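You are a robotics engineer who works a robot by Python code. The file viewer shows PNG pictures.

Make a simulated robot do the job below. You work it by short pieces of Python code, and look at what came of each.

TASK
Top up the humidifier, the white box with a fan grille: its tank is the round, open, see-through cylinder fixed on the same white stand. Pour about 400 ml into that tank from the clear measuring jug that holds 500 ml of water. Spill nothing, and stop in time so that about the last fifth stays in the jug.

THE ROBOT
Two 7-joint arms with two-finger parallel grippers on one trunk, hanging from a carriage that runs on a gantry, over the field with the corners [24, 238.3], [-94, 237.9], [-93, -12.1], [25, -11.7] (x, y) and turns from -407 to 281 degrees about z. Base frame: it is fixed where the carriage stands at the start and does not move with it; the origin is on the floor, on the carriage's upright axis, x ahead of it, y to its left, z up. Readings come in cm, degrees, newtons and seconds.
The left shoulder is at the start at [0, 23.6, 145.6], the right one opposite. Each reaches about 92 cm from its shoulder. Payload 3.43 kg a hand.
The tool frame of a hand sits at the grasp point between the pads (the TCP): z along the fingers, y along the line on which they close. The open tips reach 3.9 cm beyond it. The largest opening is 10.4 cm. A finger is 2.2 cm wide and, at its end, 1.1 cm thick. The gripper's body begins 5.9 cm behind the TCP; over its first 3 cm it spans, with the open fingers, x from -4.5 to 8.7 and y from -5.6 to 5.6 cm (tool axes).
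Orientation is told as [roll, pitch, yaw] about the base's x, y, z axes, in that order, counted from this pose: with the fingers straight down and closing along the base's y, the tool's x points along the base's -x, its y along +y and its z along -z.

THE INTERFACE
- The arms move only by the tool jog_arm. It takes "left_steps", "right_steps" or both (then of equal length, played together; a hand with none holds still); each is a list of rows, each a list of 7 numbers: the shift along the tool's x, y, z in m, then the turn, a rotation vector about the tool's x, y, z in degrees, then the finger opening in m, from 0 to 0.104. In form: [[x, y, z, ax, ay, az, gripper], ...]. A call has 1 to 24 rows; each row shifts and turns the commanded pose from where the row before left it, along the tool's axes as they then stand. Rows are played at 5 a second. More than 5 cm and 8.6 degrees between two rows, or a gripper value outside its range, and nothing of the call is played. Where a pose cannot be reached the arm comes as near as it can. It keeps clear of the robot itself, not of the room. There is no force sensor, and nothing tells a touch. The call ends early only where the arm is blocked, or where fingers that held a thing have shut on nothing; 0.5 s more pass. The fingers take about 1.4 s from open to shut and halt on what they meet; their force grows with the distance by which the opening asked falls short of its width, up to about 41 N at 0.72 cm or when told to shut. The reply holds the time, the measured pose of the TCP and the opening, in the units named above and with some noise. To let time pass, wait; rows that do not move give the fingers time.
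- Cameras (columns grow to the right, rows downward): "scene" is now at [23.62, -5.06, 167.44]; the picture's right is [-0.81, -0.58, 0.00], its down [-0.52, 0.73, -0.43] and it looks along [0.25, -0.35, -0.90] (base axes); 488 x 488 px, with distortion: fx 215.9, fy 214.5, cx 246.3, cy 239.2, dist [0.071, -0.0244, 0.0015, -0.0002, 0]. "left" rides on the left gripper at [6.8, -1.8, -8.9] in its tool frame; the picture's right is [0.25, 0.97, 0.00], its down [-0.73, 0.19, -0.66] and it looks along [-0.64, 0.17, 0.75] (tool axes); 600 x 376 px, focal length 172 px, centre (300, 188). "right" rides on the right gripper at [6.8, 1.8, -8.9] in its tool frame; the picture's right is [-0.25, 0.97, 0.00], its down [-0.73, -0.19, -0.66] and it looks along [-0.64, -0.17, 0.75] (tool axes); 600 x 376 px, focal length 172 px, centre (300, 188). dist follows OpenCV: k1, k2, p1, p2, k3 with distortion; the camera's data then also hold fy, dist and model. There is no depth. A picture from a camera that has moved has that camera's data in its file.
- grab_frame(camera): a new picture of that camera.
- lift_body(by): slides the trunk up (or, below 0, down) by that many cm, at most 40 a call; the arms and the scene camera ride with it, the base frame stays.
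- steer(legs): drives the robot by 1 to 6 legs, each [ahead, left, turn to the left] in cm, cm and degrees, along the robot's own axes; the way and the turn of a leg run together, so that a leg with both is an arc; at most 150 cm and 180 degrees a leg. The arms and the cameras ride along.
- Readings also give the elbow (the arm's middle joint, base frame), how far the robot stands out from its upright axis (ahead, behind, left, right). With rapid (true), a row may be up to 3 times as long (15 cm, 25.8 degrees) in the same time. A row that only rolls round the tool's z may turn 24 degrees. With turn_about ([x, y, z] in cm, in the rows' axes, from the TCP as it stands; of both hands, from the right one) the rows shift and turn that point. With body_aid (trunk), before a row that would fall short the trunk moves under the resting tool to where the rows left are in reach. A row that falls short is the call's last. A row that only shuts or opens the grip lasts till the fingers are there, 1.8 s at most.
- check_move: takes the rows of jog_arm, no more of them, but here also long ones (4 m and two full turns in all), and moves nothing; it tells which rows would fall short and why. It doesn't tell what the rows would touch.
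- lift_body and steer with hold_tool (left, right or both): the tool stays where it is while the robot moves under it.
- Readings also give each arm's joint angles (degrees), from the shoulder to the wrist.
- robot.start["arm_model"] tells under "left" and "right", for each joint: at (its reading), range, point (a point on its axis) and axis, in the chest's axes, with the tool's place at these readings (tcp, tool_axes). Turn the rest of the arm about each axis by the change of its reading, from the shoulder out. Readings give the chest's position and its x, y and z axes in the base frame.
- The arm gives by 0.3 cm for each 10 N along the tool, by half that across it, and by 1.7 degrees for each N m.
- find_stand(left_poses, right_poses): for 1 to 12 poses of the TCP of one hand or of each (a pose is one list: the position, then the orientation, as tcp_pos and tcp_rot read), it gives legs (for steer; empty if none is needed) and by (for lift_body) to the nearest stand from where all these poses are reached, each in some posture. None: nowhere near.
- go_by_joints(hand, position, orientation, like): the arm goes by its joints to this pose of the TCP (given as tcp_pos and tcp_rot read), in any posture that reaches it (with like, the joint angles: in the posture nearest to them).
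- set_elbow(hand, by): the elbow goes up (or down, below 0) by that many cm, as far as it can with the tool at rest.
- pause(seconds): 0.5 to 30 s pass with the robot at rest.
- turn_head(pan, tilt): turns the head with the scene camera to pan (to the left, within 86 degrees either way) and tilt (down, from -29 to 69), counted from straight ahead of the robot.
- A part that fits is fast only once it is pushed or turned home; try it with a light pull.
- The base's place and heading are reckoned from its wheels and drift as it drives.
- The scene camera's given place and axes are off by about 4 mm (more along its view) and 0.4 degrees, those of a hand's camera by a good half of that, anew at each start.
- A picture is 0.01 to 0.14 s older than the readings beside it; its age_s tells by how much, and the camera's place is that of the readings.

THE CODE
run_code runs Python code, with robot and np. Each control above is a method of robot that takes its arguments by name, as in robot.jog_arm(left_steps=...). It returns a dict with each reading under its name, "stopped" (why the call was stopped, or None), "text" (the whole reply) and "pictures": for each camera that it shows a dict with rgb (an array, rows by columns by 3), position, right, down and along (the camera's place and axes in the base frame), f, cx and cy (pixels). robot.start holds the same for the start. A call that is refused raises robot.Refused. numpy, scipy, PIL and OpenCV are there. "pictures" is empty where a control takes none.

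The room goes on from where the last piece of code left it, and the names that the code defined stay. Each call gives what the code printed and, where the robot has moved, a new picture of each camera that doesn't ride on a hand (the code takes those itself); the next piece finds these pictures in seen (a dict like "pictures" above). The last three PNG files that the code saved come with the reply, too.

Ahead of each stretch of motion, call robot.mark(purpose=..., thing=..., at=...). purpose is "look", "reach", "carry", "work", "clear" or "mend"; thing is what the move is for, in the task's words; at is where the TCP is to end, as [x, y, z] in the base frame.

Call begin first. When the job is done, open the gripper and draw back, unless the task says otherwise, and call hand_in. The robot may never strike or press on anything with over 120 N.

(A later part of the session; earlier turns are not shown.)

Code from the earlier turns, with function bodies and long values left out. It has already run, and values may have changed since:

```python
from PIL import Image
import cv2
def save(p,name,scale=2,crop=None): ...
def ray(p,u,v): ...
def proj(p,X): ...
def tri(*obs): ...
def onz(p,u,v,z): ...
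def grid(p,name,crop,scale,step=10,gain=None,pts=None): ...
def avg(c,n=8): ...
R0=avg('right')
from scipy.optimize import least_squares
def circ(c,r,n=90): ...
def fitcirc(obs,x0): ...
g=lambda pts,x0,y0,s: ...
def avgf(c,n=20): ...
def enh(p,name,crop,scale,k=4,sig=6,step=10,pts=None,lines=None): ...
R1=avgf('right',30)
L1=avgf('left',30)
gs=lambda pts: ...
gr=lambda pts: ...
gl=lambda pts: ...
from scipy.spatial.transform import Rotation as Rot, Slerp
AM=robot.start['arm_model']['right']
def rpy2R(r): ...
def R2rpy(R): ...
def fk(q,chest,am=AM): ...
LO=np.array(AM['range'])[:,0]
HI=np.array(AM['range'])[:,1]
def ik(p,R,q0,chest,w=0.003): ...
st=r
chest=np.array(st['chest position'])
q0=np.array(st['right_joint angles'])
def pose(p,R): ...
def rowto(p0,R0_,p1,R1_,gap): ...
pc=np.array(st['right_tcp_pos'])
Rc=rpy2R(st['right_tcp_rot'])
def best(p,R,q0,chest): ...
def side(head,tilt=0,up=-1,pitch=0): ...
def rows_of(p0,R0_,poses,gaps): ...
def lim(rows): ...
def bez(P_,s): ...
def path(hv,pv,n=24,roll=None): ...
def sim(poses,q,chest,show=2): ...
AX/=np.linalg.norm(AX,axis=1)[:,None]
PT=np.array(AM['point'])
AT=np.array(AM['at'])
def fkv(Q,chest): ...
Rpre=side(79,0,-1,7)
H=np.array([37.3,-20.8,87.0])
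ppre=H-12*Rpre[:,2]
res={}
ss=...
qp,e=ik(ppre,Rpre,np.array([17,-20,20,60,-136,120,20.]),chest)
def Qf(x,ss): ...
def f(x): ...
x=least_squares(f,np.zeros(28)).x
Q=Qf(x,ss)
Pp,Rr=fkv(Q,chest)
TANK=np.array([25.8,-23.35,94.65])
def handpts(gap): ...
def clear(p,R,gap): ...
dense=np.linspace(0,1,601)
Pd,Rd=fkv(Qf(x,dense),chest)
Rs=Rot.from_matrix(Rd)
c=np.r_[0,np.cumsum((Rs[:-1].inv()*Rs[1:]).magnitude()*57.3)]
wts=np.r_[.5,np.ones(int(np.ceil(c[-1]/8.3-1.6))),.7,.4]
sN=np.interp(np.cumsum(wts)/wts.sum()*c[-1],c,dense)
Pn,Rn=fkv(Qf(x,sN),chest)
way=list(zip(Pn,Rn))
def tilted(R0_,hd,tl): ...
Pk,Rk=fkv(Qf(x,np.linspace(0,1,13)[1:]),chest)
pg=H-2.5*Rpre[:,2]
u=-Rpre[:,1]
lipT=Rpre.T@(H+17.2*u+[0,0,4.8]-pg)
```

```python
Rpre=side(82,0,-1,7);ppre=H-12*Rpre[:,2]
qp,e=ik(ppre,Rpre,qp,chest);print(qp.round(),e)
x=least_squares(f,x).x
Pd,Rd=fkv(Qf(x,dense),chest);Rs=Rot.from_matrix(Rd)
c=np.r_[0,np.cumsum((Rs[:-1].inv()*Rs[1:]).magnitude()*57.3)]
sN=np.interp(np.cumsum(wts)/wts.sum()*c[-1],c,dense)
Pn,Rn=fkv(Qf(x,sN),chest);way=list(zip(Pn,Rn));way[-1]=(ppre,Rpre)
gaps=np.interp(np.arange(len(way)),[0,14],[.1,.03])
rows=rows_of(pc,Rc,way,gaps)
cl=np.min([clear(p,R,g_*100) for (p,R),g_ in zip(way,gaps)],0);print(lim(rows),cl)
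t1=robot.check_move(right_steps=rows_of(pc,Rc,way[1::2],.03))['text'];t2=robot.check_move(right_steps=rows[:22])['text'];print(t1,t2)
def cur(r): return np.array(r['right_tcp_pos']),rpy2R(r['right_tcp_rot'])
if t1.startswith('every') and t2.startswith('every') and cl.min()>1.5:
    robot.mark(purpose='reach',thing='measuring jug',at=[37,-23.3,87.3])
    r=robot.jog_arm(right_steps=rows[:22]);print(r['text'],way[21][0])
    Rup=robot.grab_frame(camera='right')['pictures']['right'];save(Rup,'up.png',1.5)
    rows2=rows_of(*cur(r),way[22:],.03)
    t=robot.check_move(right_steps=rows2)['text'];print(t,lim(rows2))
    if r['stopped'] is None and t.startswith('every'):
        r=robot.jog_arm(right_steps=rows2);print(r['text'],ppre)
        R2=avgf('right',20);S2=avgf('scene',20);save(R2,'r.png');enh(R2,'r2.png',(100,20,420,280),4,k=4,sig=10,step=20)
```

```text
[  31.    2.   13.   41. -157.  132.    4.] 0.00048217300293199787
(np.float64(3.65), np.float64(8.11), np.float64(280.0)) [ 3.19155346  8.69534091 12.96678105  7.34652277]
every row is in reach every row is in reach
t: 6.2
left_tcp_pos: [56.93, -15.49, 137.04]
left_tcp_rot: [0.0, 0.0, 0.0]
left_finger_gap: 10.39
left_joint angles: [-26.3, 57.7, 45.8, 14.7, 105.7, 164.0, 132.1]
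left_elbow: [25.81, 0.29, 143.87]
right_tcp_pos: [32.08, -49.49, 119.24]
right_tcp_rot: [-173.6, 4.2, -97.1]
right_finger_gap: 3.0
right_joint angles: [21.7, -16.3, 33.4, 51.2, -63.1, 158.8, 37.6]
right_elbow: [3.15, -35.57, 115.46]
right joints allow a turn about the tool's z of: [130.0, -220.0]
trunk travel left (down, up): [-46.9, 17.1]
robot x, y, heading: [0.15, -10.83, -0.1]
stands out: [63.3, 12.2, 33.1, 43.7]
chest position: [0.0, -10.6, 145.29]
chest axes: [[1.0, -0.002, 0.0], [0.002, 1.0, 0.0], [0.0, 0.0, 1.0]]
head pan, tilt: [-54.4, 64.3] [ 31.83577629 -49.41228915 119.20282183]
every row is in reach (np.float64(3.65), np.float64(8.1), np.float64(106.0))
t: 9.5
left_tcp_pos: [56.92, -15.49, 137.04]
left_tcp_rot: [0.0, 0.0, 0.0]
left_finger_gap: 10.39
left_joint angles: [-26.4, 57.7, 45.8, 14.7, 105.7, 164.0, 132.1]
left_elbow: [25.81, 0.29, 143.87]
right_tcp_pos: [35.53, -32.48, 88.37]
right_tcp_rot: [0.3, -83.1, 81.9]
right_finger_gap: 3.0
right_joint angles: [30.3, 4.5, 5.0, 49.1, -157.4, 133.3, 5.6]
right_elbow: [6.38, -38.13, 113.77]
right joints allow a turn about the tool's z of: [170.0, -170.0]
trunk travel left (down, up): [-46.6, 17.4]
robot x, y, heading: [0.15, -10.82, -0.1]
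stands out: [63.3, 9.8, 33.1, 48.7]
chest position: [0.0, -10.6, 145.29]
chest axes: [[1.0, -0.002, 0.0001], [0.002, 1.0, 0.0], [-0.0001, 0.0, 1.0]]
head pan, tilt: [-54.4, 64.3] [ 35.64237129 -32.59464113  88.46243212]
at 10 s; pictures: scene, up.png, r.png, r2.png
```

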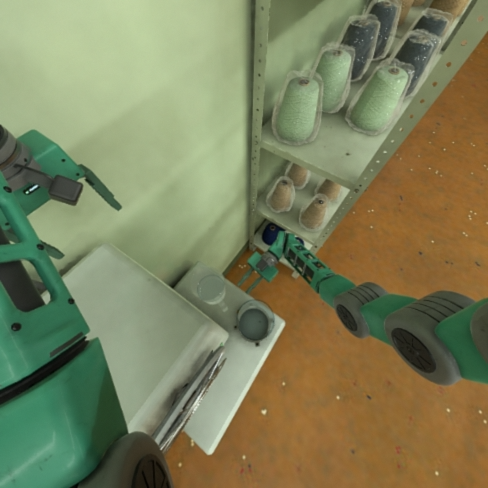

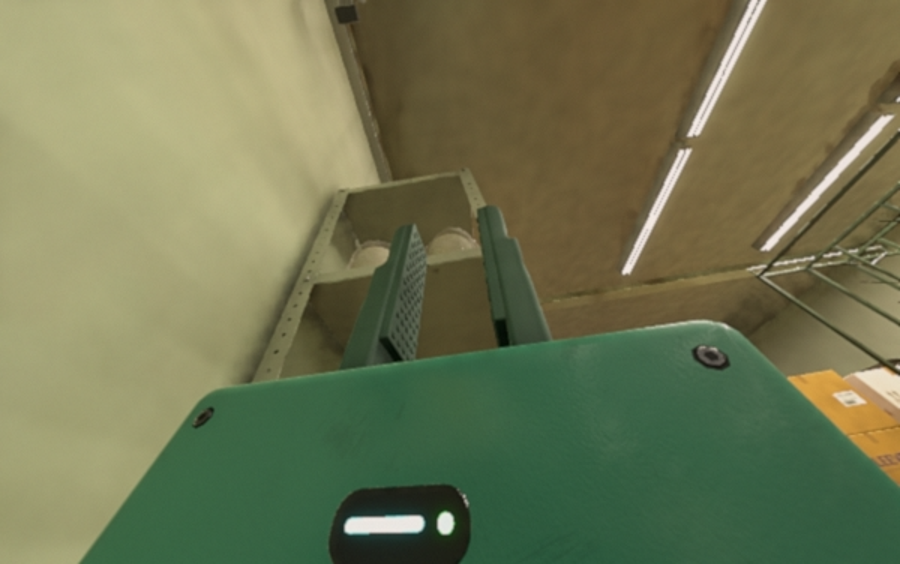

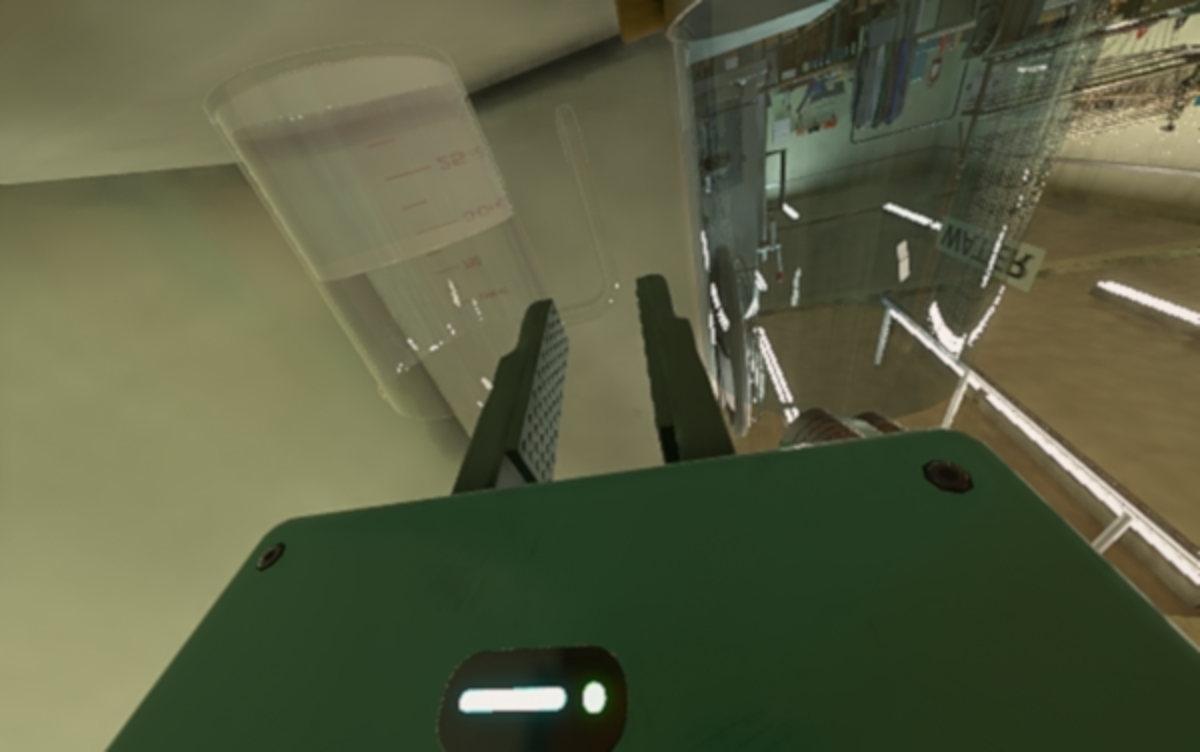

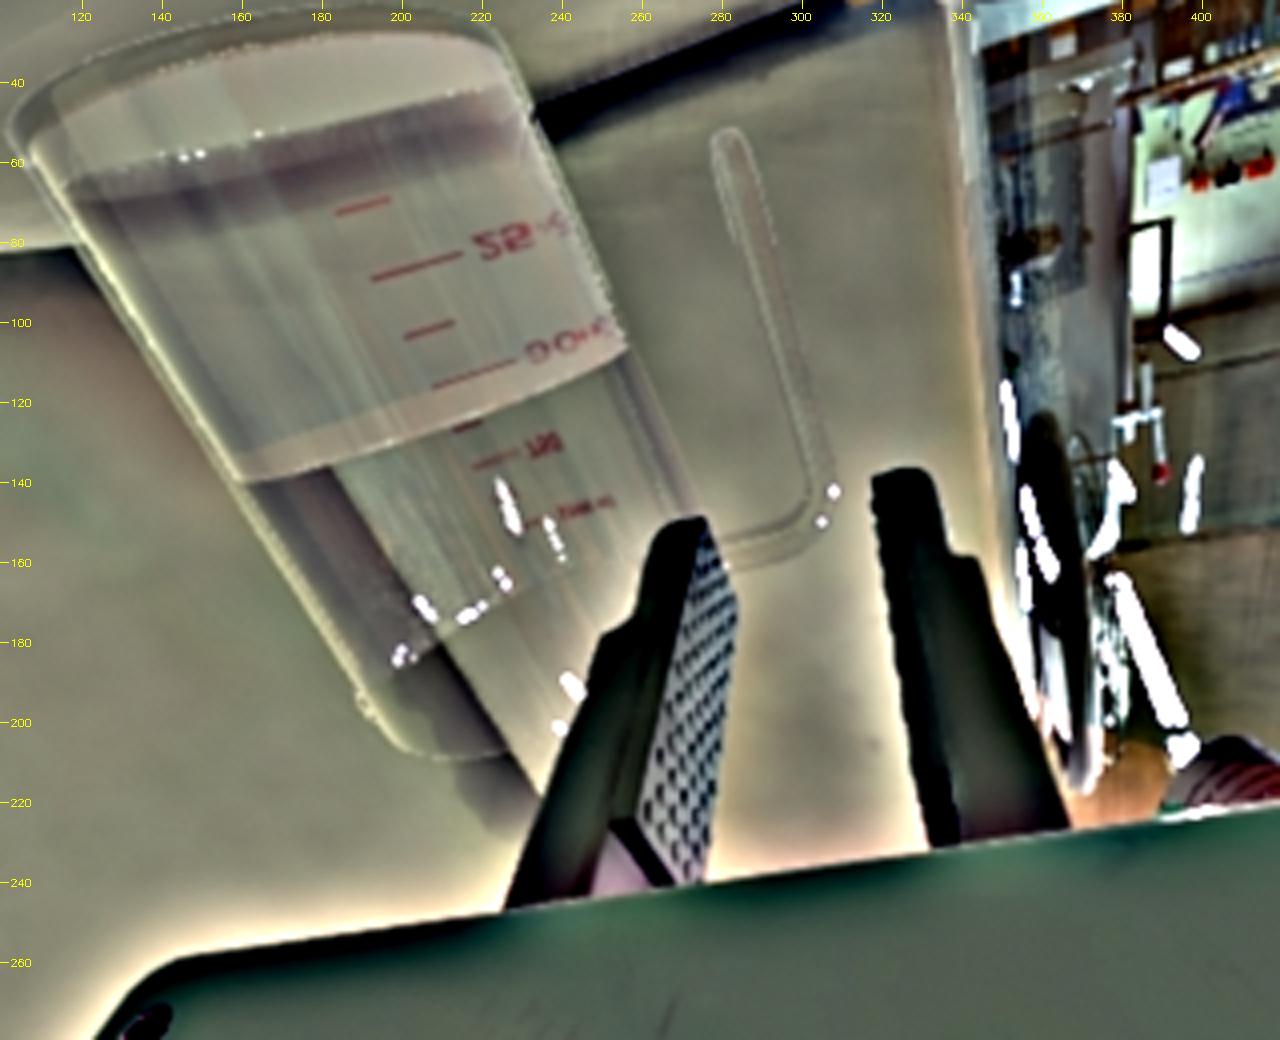

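```python
def rect(p,name,O,U,V,ur,vr,s=45,k=3,sig=10,pts=None,ret=False):
    us=np.arange(ur[0],ur[1],1/s);vs=np.arange(vr[1],vr[0],-1/s)
    X=np.array(O)+us[None,:,None]*np.array(U)+vs[:,None,None]*np.array(V)
    uv=proj(p,X.reshape(-1,3)).reshape(len(vs),len(us),2).astype(np.float32)
    a=p.get('f32',p['rgb'].astype(np.float32));b=cv2.GaussianBlur(a,(0,0),sig)
    e=128+(b-128)*0.6+(a-b)*k+20 if k else a
    o=np.ascontiguousarray(np.clip(cv2.remap(e,uv[...,0],uv[...,1],cv2.INTER_CUBIC),0,255).astype(np.uint8))
    for u_ in range(int(np.ceil(ur[0])),int(ur[1])+1):
        X_=int((u_-ur[0])*s);cv2.line(o,(X_,0),(X_,8),(255,255,0),1);cv2.putText(o,str(u_),(X_-8,20),0,.35,(255,255,0),1)
    for v_ in range(int(np.ceil(vr[0])),int(vr[1])+1):
        Y=int((vr[1]-v_)*s);cv2.line(o,(0,Y),(8,Y),(255,255,0),1);cv2.putText(o,str(v_),(10,Y+4),0,.35,(255,255,0),1)
    if pts is not None:
        N=np.cross(U,V);D=np.array(pts)-p['position'];t=((np.array(O)-p['position'])@N)/(D@N);Y=p['position']+D*t[:,None]-O
        for y in Y[t>0]:
            if np.abs(y).max()<500: cv2.circle(o,(int(round((y@U-ur[0])*s)),int(round((vr[1]-y@V)*s))),1,(255,0,0),-1)
    Image.fromarray(o).save(name)
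    return lambda P_:[tuple(proj(p,np.array(O)+(ur[0]+a_/s)*np.array(U)+(vr[1]-b_/s)*np.array(V))[0]) for a_,b_ in P_]
def hv(h): return np.array([np.cos(np.radians(h)),np.sin(np.radians(h)),0])
Z=np.array([0,0,1.])
J=np.array([46.2,-23.75,78.])
pts=np.r_[circ(J+[0,0,.1],5.3),circ(J+[0,0,6.3],5.25),circ(J+[0,0,14.2],5.8)]
g2=rect(R2,'a.png',J,hv(-17.5),Z,(-15,10),(-4,22),42,pts=pts)
print(R2['position'])
enh(S2,'s.png',(185,230,305,350),8,k=2,pts=np.r_[circ(TANK,6.03),handpts(3)[:43]@cur(r)[1].T+cur(r)[0]])
enh(R2,'r.png',(260,0,600,260),3,k=0,step=20,pts=np.r_[circ(TANK,6.03),circ(TANK-[0,0,7],6.03),circ(TANK-[0,0,14],6.03)])
```

```text
[ 32.36 -41.7   82.68]
at 10 s; pictures: a.png, s.png, r.png
```

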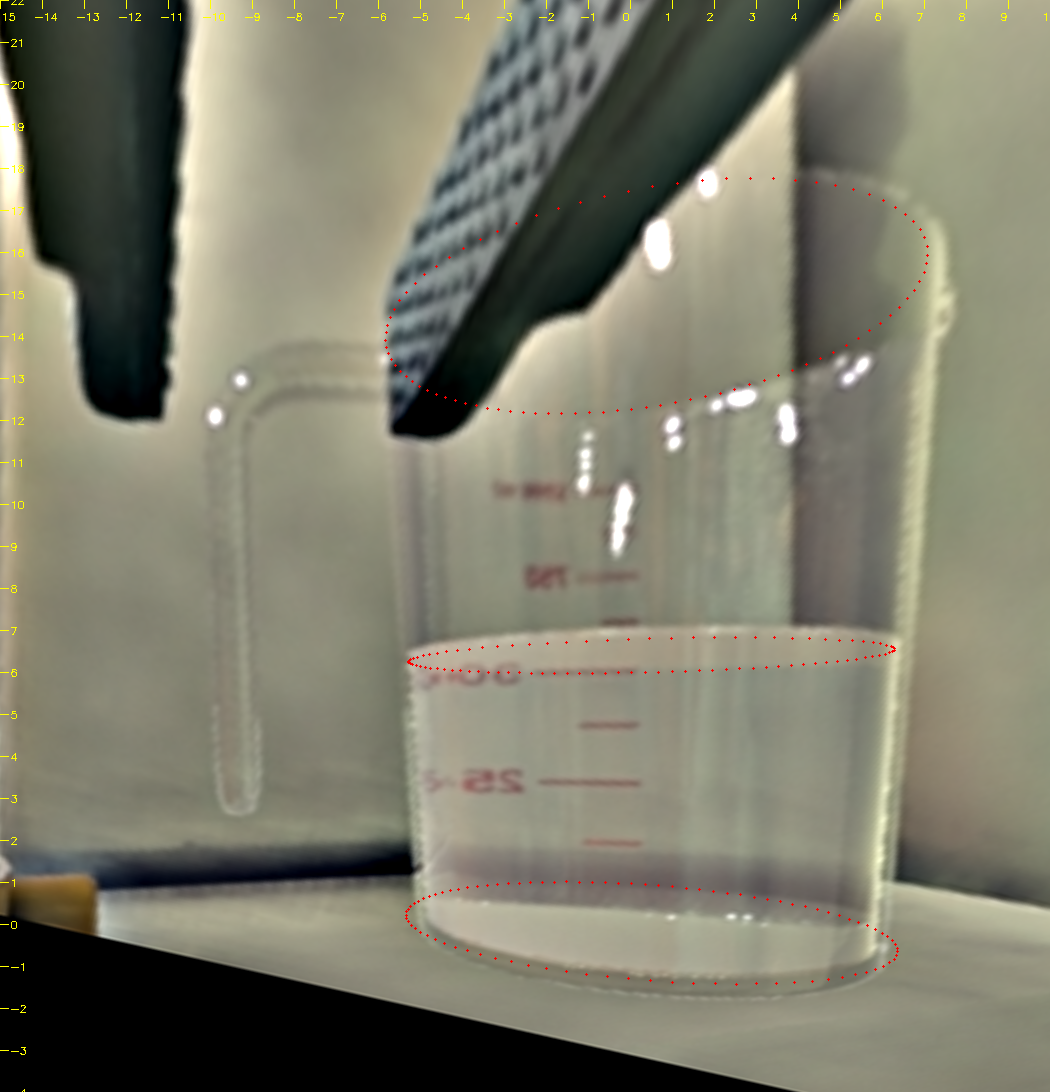

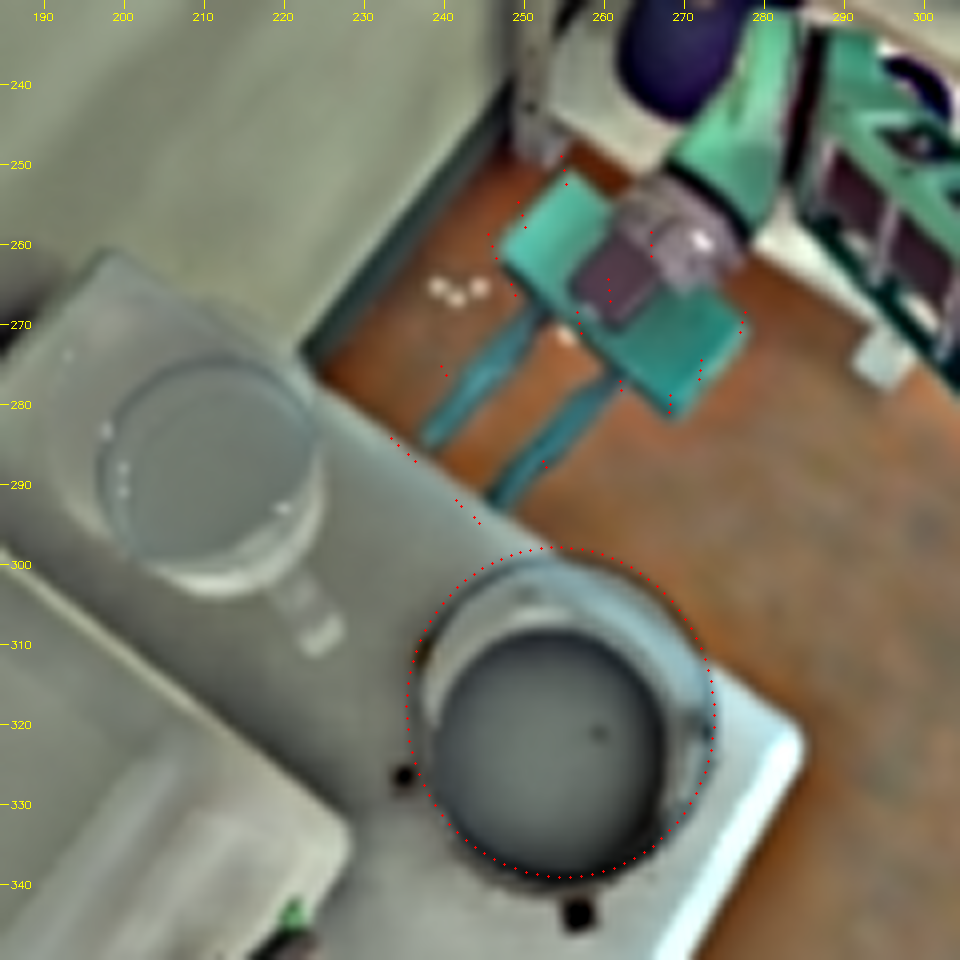

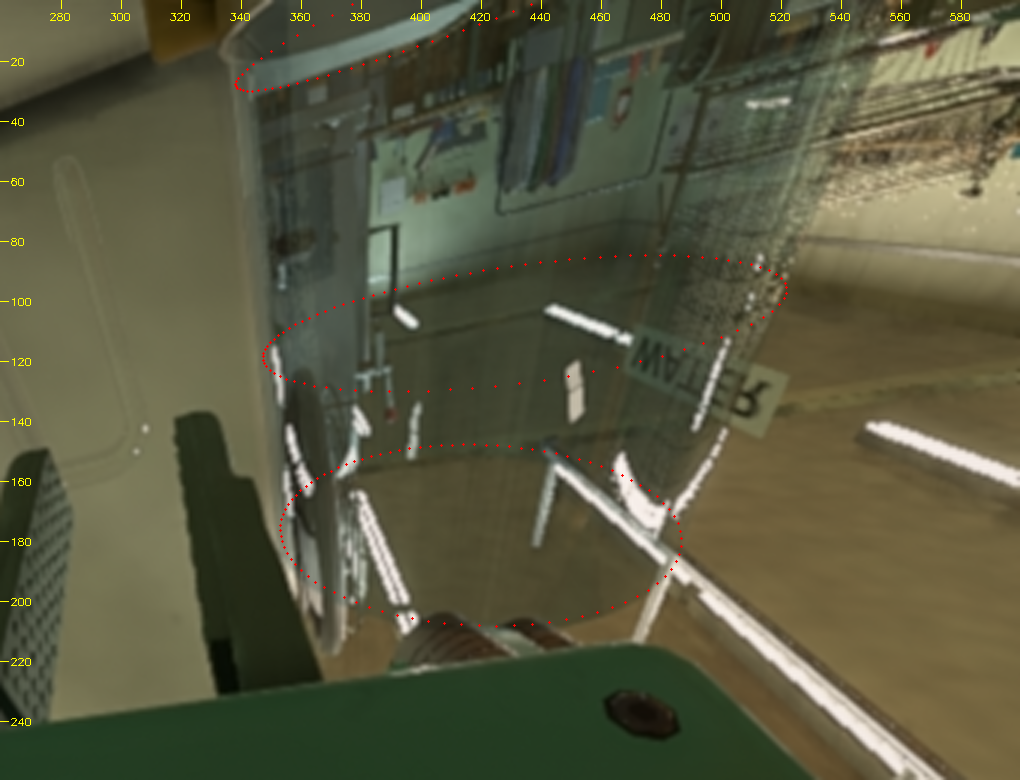

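```python
def toolcam(p,pt,R):
    q=dict(p);q['position']=R.T@(p['position']-pt)
    for k in ['right','down','along']: q[k]=R.T@p[k]
    return q
r2=r
T2=toolcam(R2,*cur(r2));T1=toolcam(R1,pc,Rc);TL=toolcam(L1,np.array(st['left_tcp_pos']),rpy2R(st['left_tcp_rot']))
print(T2['position'],T1['position'],TL['position'])
rect(T2,'a.png',[1.1,0,0],[0,1,0],[0,0,1],(-8,8),(-7,6),60,k=1.5)
rect(T1,'b.png',[1.1,0,0],[0,1,0],[0,0,1],(-8,8),(-7,6),60,k=1.5)
rect(TL,'c.png',[1.1,0,0],[0,1,0],[0,0,1],(-8,8),(-7,6),60,k=1.5)
```

```text
[ 6.79906047  1.88543079 -8.81199906] [ 6.79770959  1.7327468  -8.80491526] [ 6.7  -1.64 -8.91]
at 10 s; pictures: a.png, b.png, c.png
```

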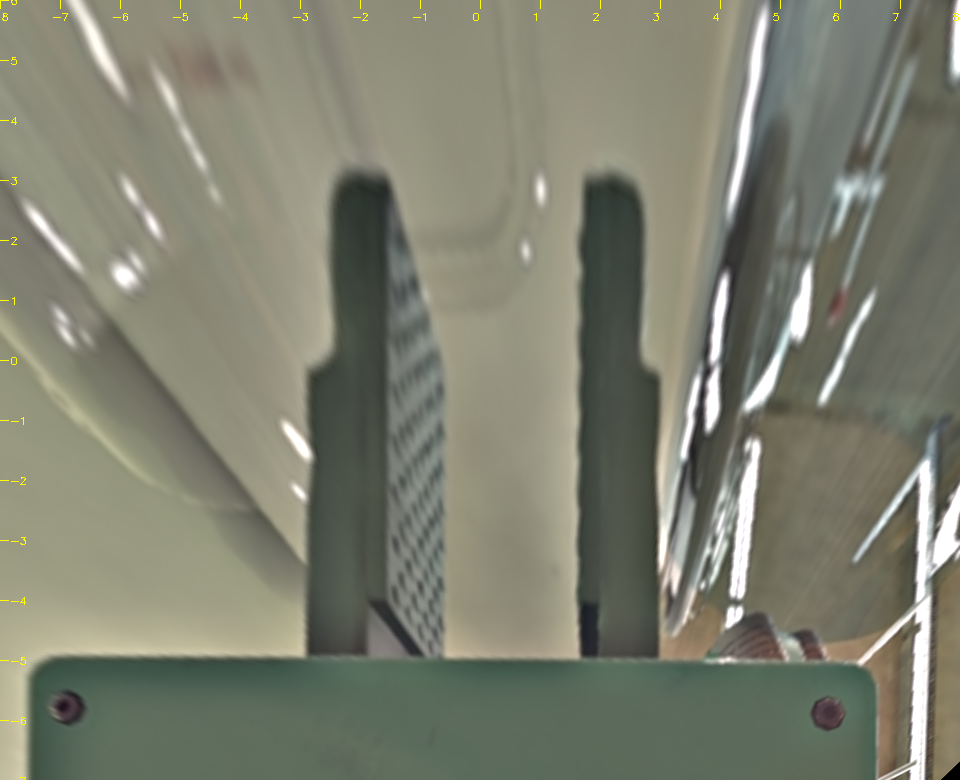

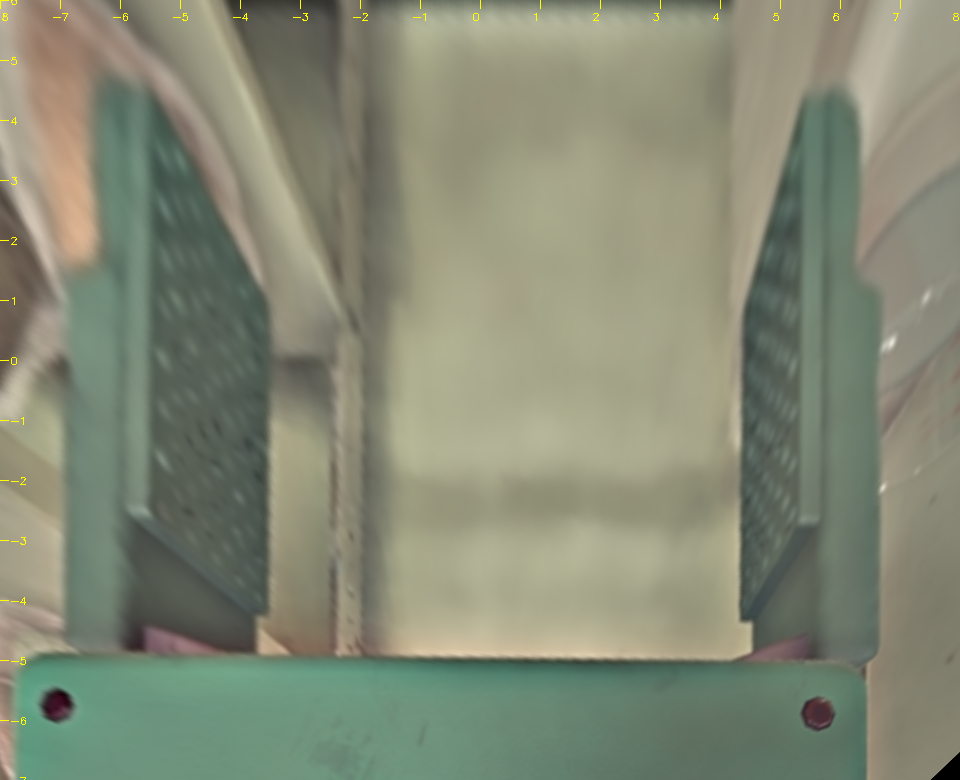

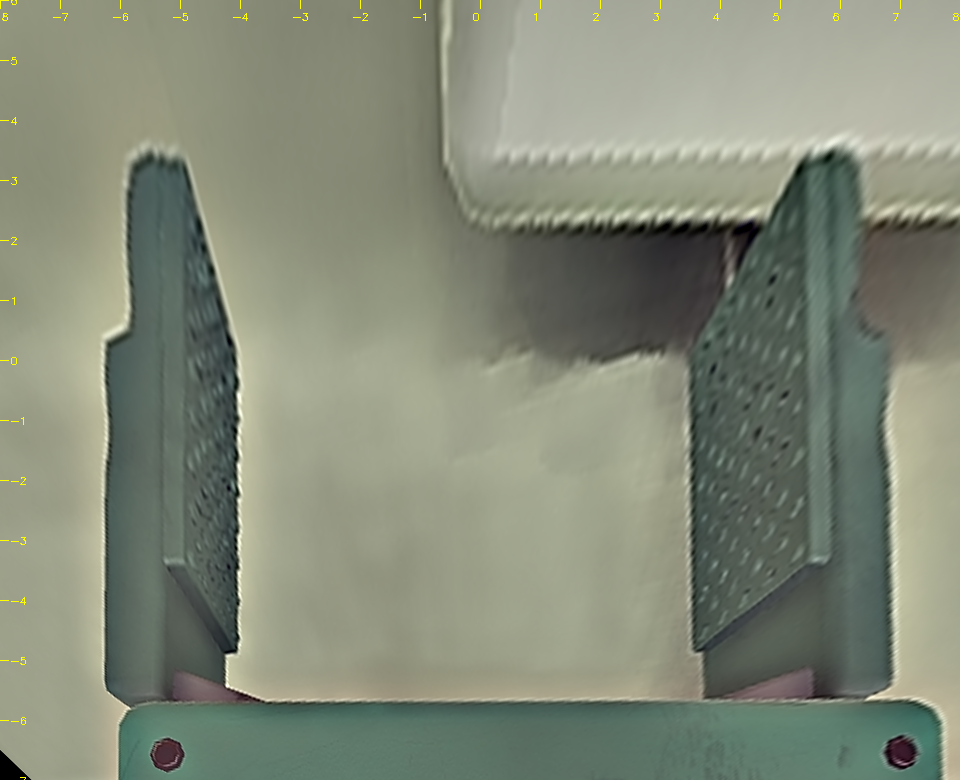

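```python
rect(S2,'a.png',J+[0,0,13],hv(-17.5),hv(72.5),(-20,9),(-22,9),32,k=5,sig=5)
rect(R1,'b.png',J+[0,0,13.3],hv(-17.5),hv(72.5),(-14,9),(-9,9),40,k=5,sig=5)
rect(R0,'c.png',J+hv(-17.5)*-9.6,hv(72.5),Z,(-6,6),(0,16),50,k=5,sig=5)
```

```text
at 10 s; pictures: a.png, b.png, c.png
```

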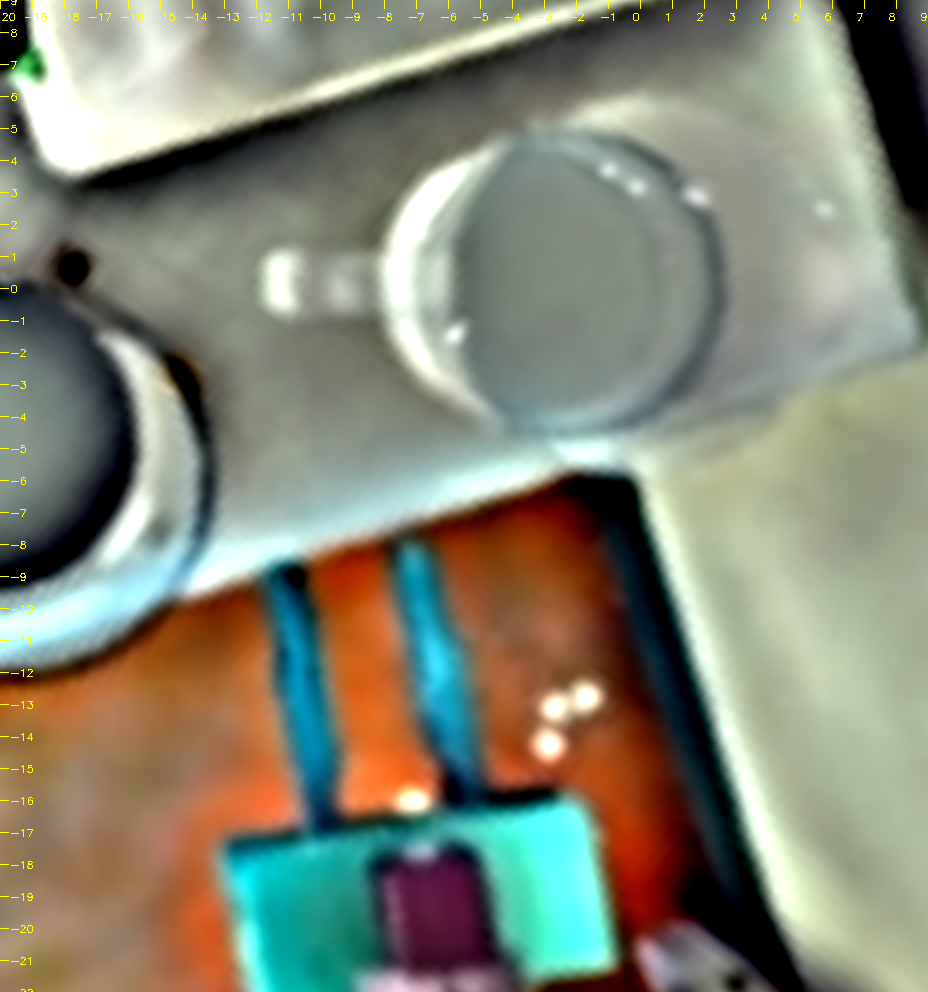

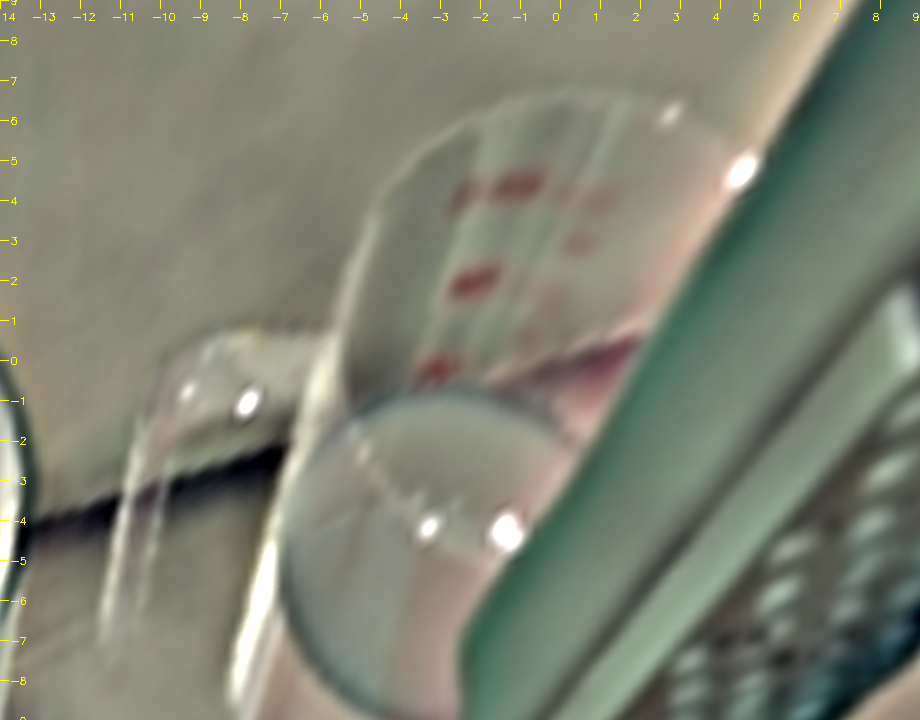

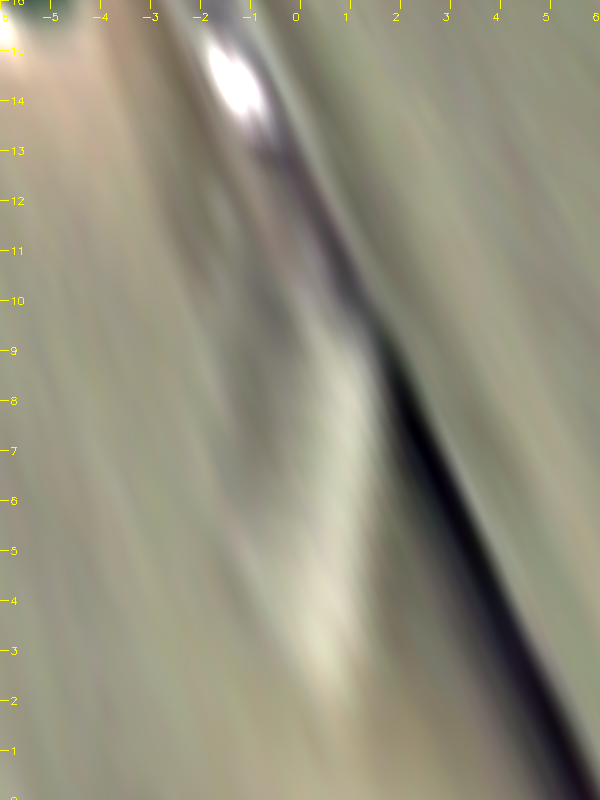

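```python
def seg(p0,R0_,p1,R1_,n,ease=True):
    s=np.arange(1,n+1)/n
    if ease: s=(1-np.cos(np.pi*s))/2*.6+.4*s
    sl=Slerp([0,1],Rot.from_matrix([R0_,R1_]))
    return [(np.array(p0)+(np.array(p1)-p0)*t,sl(min(t,1)).as_matrix()) for t in s]
def go(poses,gap,start=None,**k):
    global r,CMD
    rows=rows_of(*(start or CMD),poses,gap)
    t=robot.check_move(right_steps=rows)['text']
    if not t.startswith('every'): print('NOT RUN',t);return None
    r=robot.jog_arm(right_steps=rows,**k);CMD=poses[-1]
    print({k:r[k] for k in ['t','stopped','right_tcp_pos','right_finger_gap','right_joint angles','chest position']})
    print(' aim',np.round(CMD[0],2),'rot err',Rot.from_matrix(CMD[1].T@cur(r)[1]).as_rotvec(degrees=True).round(2))
    return r
CMD=(ppre,Rpre)
Hc=J-9.55*hv(-17.5)-0.2*hv(72.5);Hc[2]=88.5
Rg=side(83.5);p1=Hc-4.0*Rg[:,2];print(Hc,clear(p1,Rg,3),clear(Hc-1.25*Rg[:,2],Rg,3))
go(seg(*CMD,p1,Rg,5),.03)
r3=r;R3=avgf('right',20);S3=avgf('scene',20)
T3=toolcam(R3,*cur(r));print(T3['position'])
save(R3,'r.png')
rect(S3,'a.png',J+[0,0,11],hv(-6.5),hv(83.5),(-22,9),(-18,9),34,k=4,sig=5)
rect(T3,'b.png',[0,0,4],[0,-1,0],[-1,0,0],(-8,18),(-13,8),42,k=3)
```

```text
[ 37.03186196 -21.069003    88.5       ] [ 1.66530164  1.56321285  5.57403183 22.46631216] [ 0.36507528  1.3         2.84170923 25.19863477]
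{'t': 11.0, 'stopped': None, 'right_tcp_pos': [36.33, -24.8, 88.4], 'right_finger_gap': 3.0, 'right_joint angles': [19.1, 6.6, 2.5, 44.1, -141.8, 125.1, 8.5], 'chest position': [0.0, -10.6, 145.29]}
 aim [ 36.58 -25.04  88.5 ] rot err [-0.4  -0.01 -0.1 ]
[ 6.90479898  1.82226409 -9.03509295]
at 11 s; pictures: scene, r.png, a.png, b.png
```

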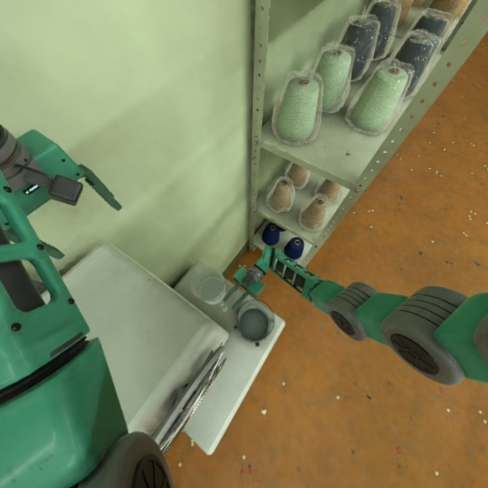

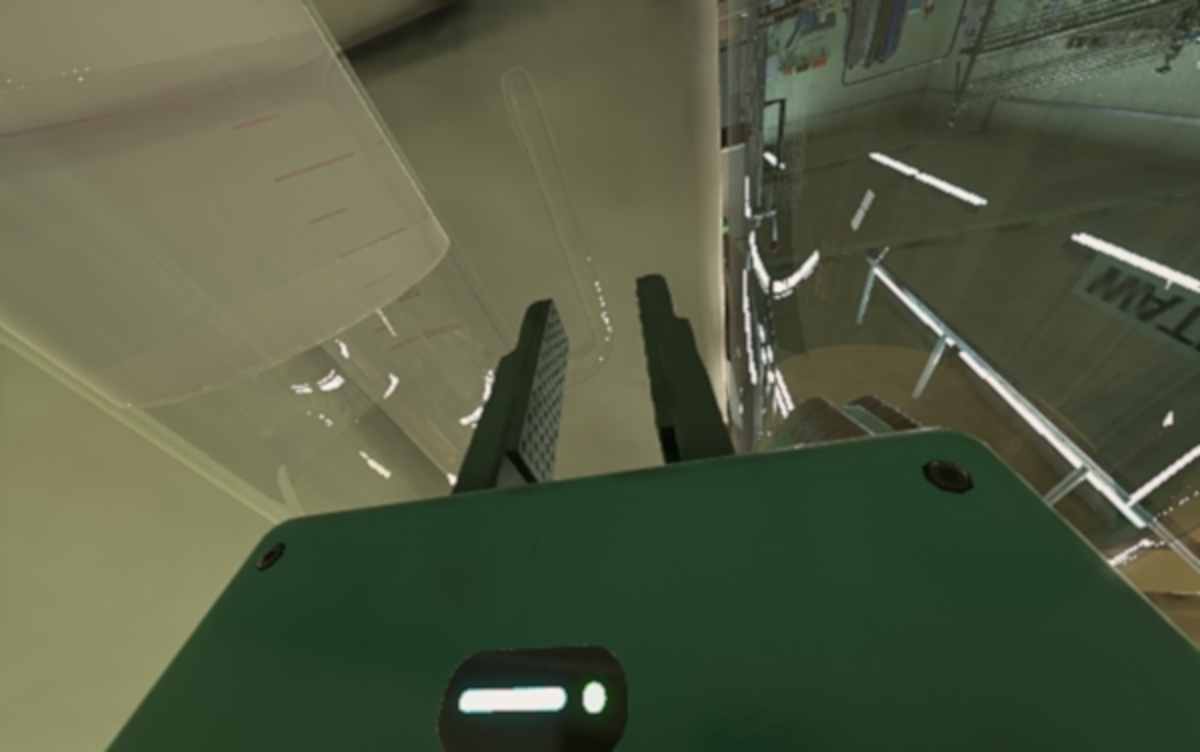

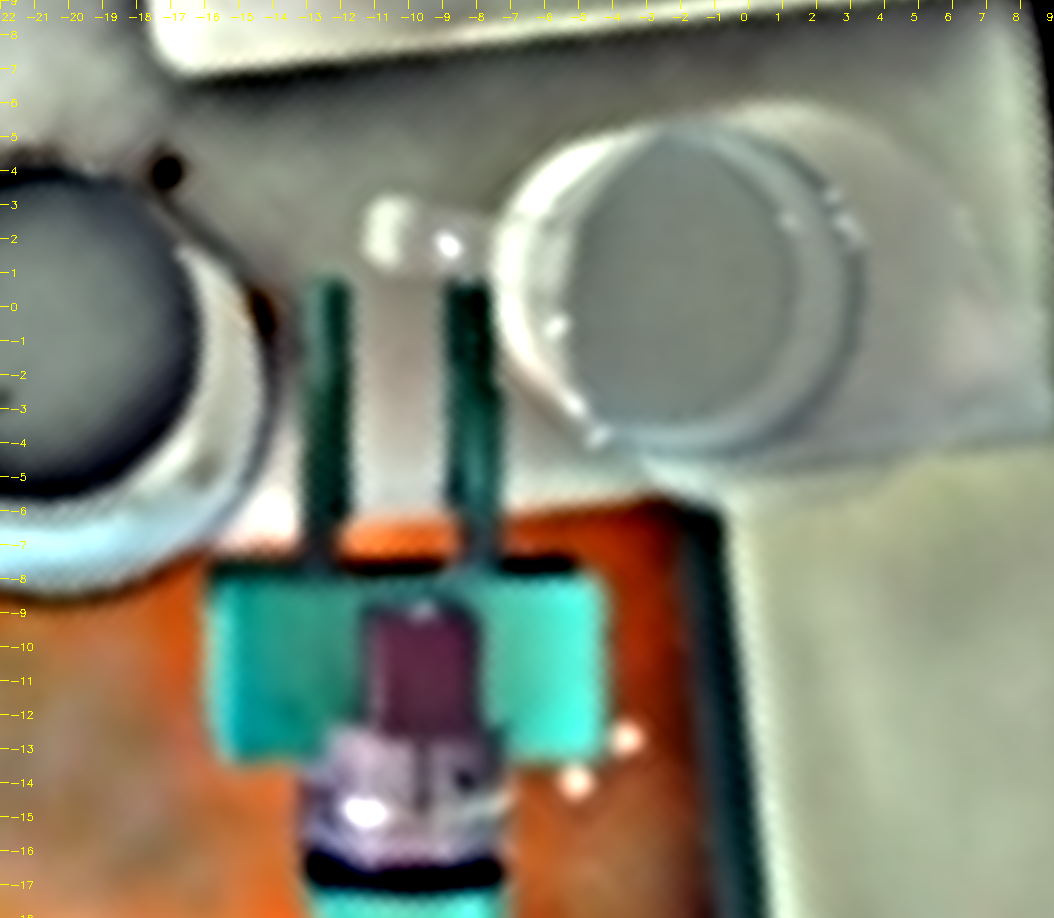

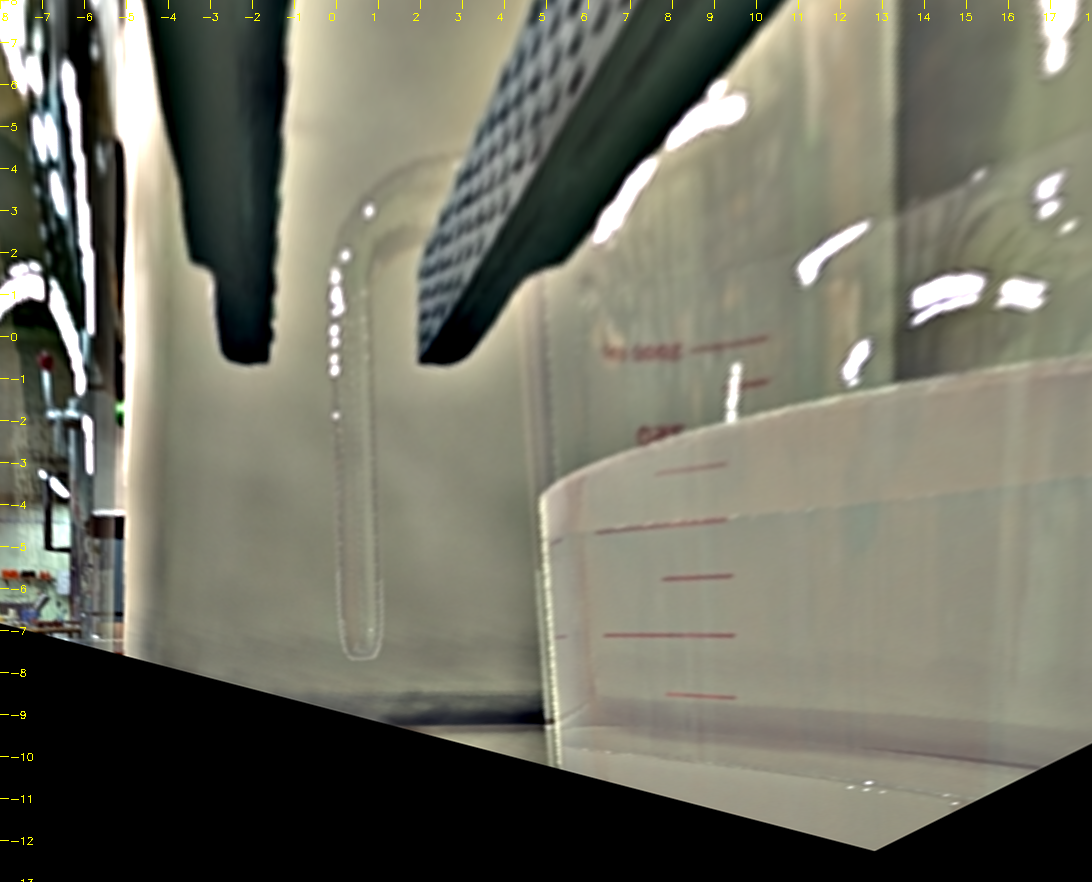

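```python
CAMT=np.array([6.82,1.8,-8.88])
CAMR=np.mean([np.stack([T['right'],T['down'],T['along']],1) for T in (T1,T2,T3)],0);CAMR=Rot.from_matrix(CAMR).as_matrix()
def tcp_of(p):
    R=Rot.from_matrix(np.stack([p['right'],p['down'],p['along']],1)@CAMR.T).as_matrix();return p['position']-R@CAMT,R
def tc(p): return toolcam(p,*tcp_of(p))
print(tcp_of(R3)[0],tcp_of(R2)[0],ppre)
pg=CMD[0]+Rg@np.array([0,-0.4,2.65])
ps=seg(*CMD,pg,Rg,4)+[(pg,Rg)]*3
go(ps,[.028,.024,.02,.016,.012,.0078,.0078])
R4=avgf('right',12);S4=avgf('scene',12);T4=tc(R4);print(tcp_of(R4)[0])
save(R4,'r.png')
rect(S4,'a.png',J+[0,0,11],hv(-6.5),hv(83.5),(-22,9),(-18,9),34,k=4,sig=5)
rect(T4,'b.png',[0,0,1.25],[0,-1,0],[-1,0,0],(-8,18),(-13,8),42,k=3)
```

```text
[ 36.30450102 -24.95937558  88.31946749] [ 35.4500752 -32.3997697  88.3864833] [ 35.64237129 -32.59464113  88.46243212]
{'t': 13.3, 'stopped': None, 'right_tcp_pos': [37.09, -22.4, 88.5], 'right_finger_gap': 1.17, 'right_joint angles': [15.1, 5.6, 3.1, 45.0, -135.7, 119.7, 12.2], 'chest position': [0.01, -10.61, 145.29]}
 aim [ 37.28 -22.46  88.5 ] rot err [ 0.2  -0.15 -0.48]
[ 37.02493385 -22.52746269  88.4026121 ]
at 13 s; pictures: scene, r.png, a.png, b.png
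```

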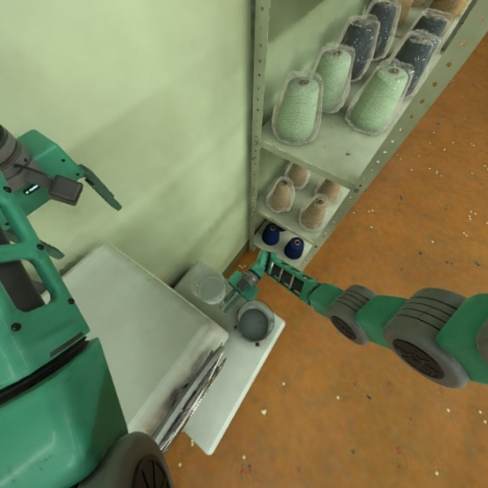

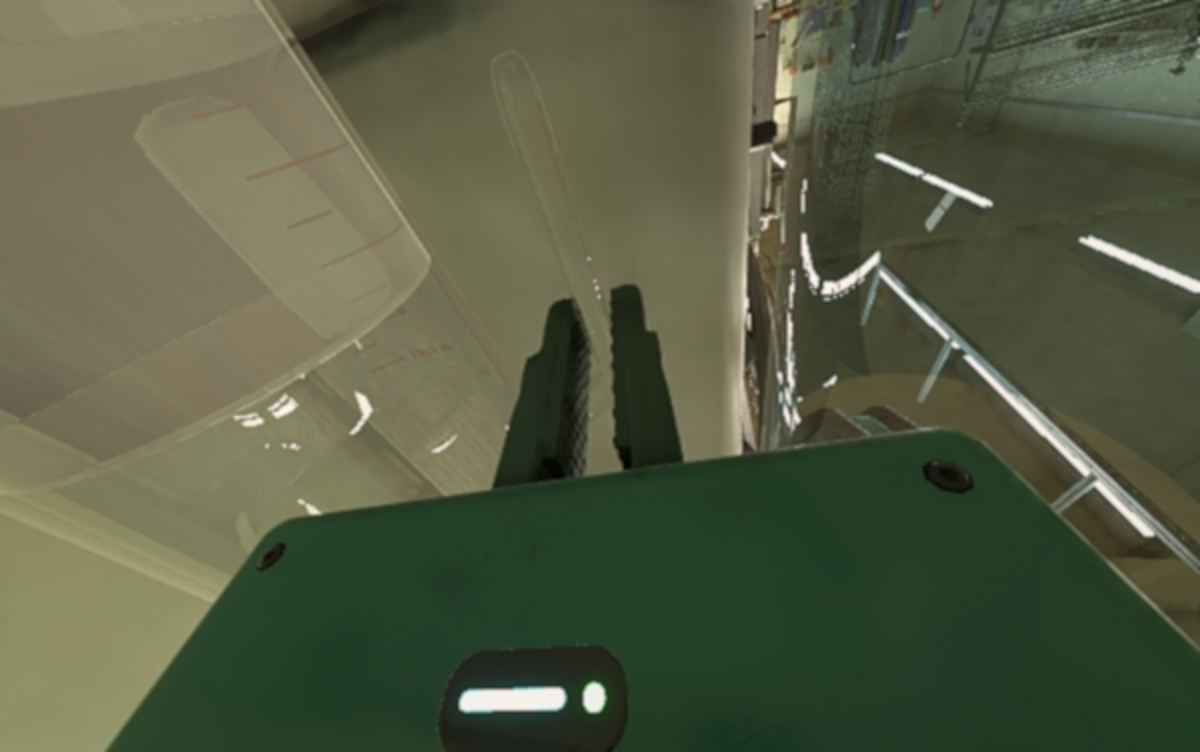

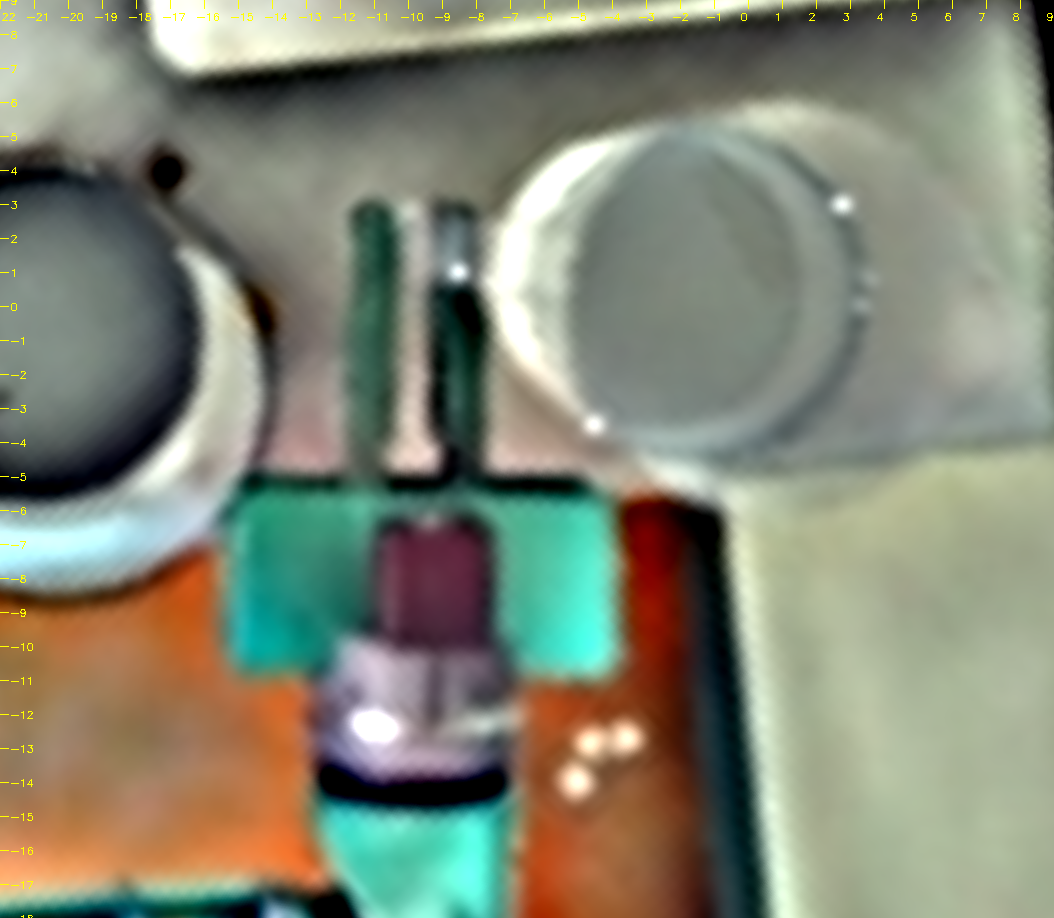

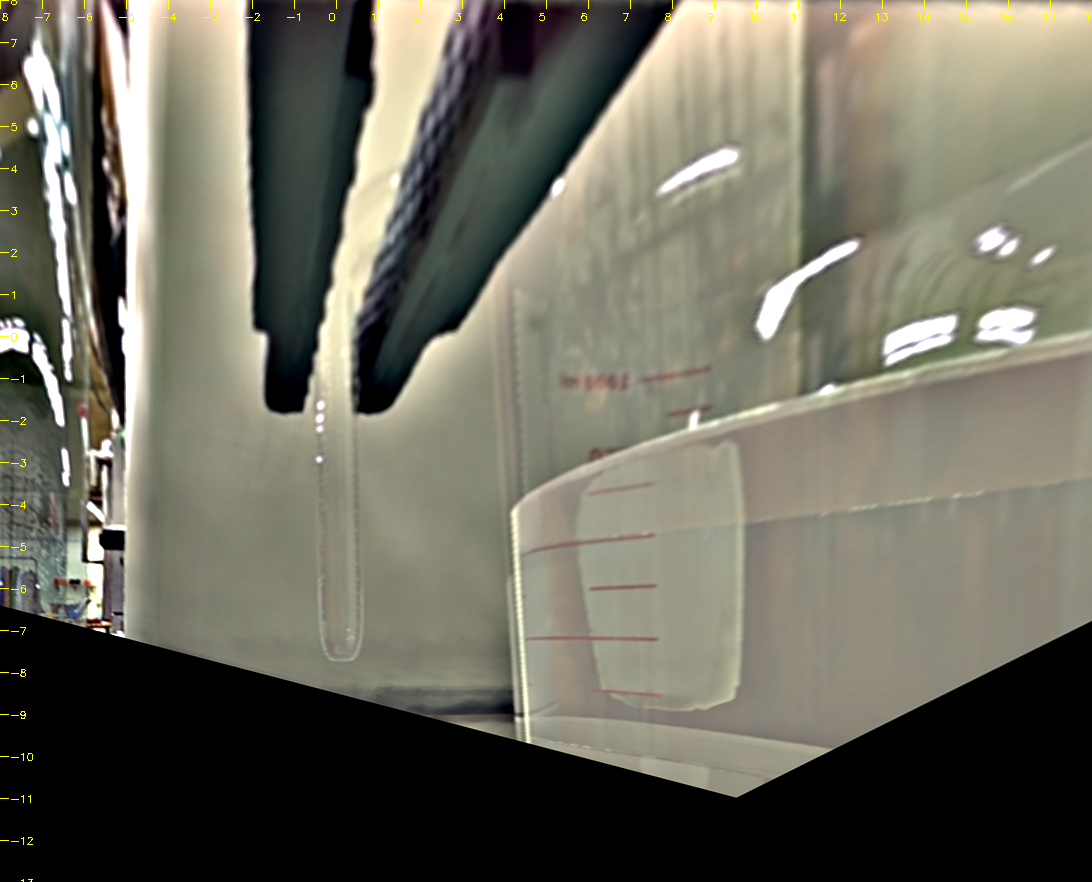

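```python
robot.mark(purpose='carry',thing='measuring jug',at=[36.5,-25.5,108])
pb=pg-1.9*Rg[:,2]
ps=seg(*CMD,pb,Rg,4)+[(pb,Rg)]*2+seg(pb,Rg,pb+[0,-0.2,2.5],Rg,5)
go(ps,[.0078,.0078,.004,0,0,0]+[0]*5)
R5=avgf('right',12);S5=avgf('scene',12);L5=avgf('left',8);T5=tc(R5);print(tcp_of(R5)[0])
save(R5,'r.png')
rect(S5,'a.png',J+[0,0,13.5],hv(-6.5),hv(83.5),(-22,11),(-18,9),32,k=4,sig=5)
rect(T5,'b.png',[0,0,1.25],[0,-1,0],[-1,0,0],(-4,28),(-14,10),36,k=3)
```

```text
{'t': 16.1, 'stopped': None, 'right_tcp_pos': [36.81, -24.23, 90.88], 'right_finger_gap': 1.04, 'right_joint angles': [18.1, 0.9, 6.4, 51.7, -140.2, 125.0, 14.9], 'chest position': [-0.02, -10.59, 145.29]}
 aim [ 37.06 -24.54  91.  ] rot err [-0.4  -0.01  0.3 ]
[ 36.55818299 -24.47661198  90.97375412]
at 16 s; pictures: scene, r.png, a.png, b.png
```

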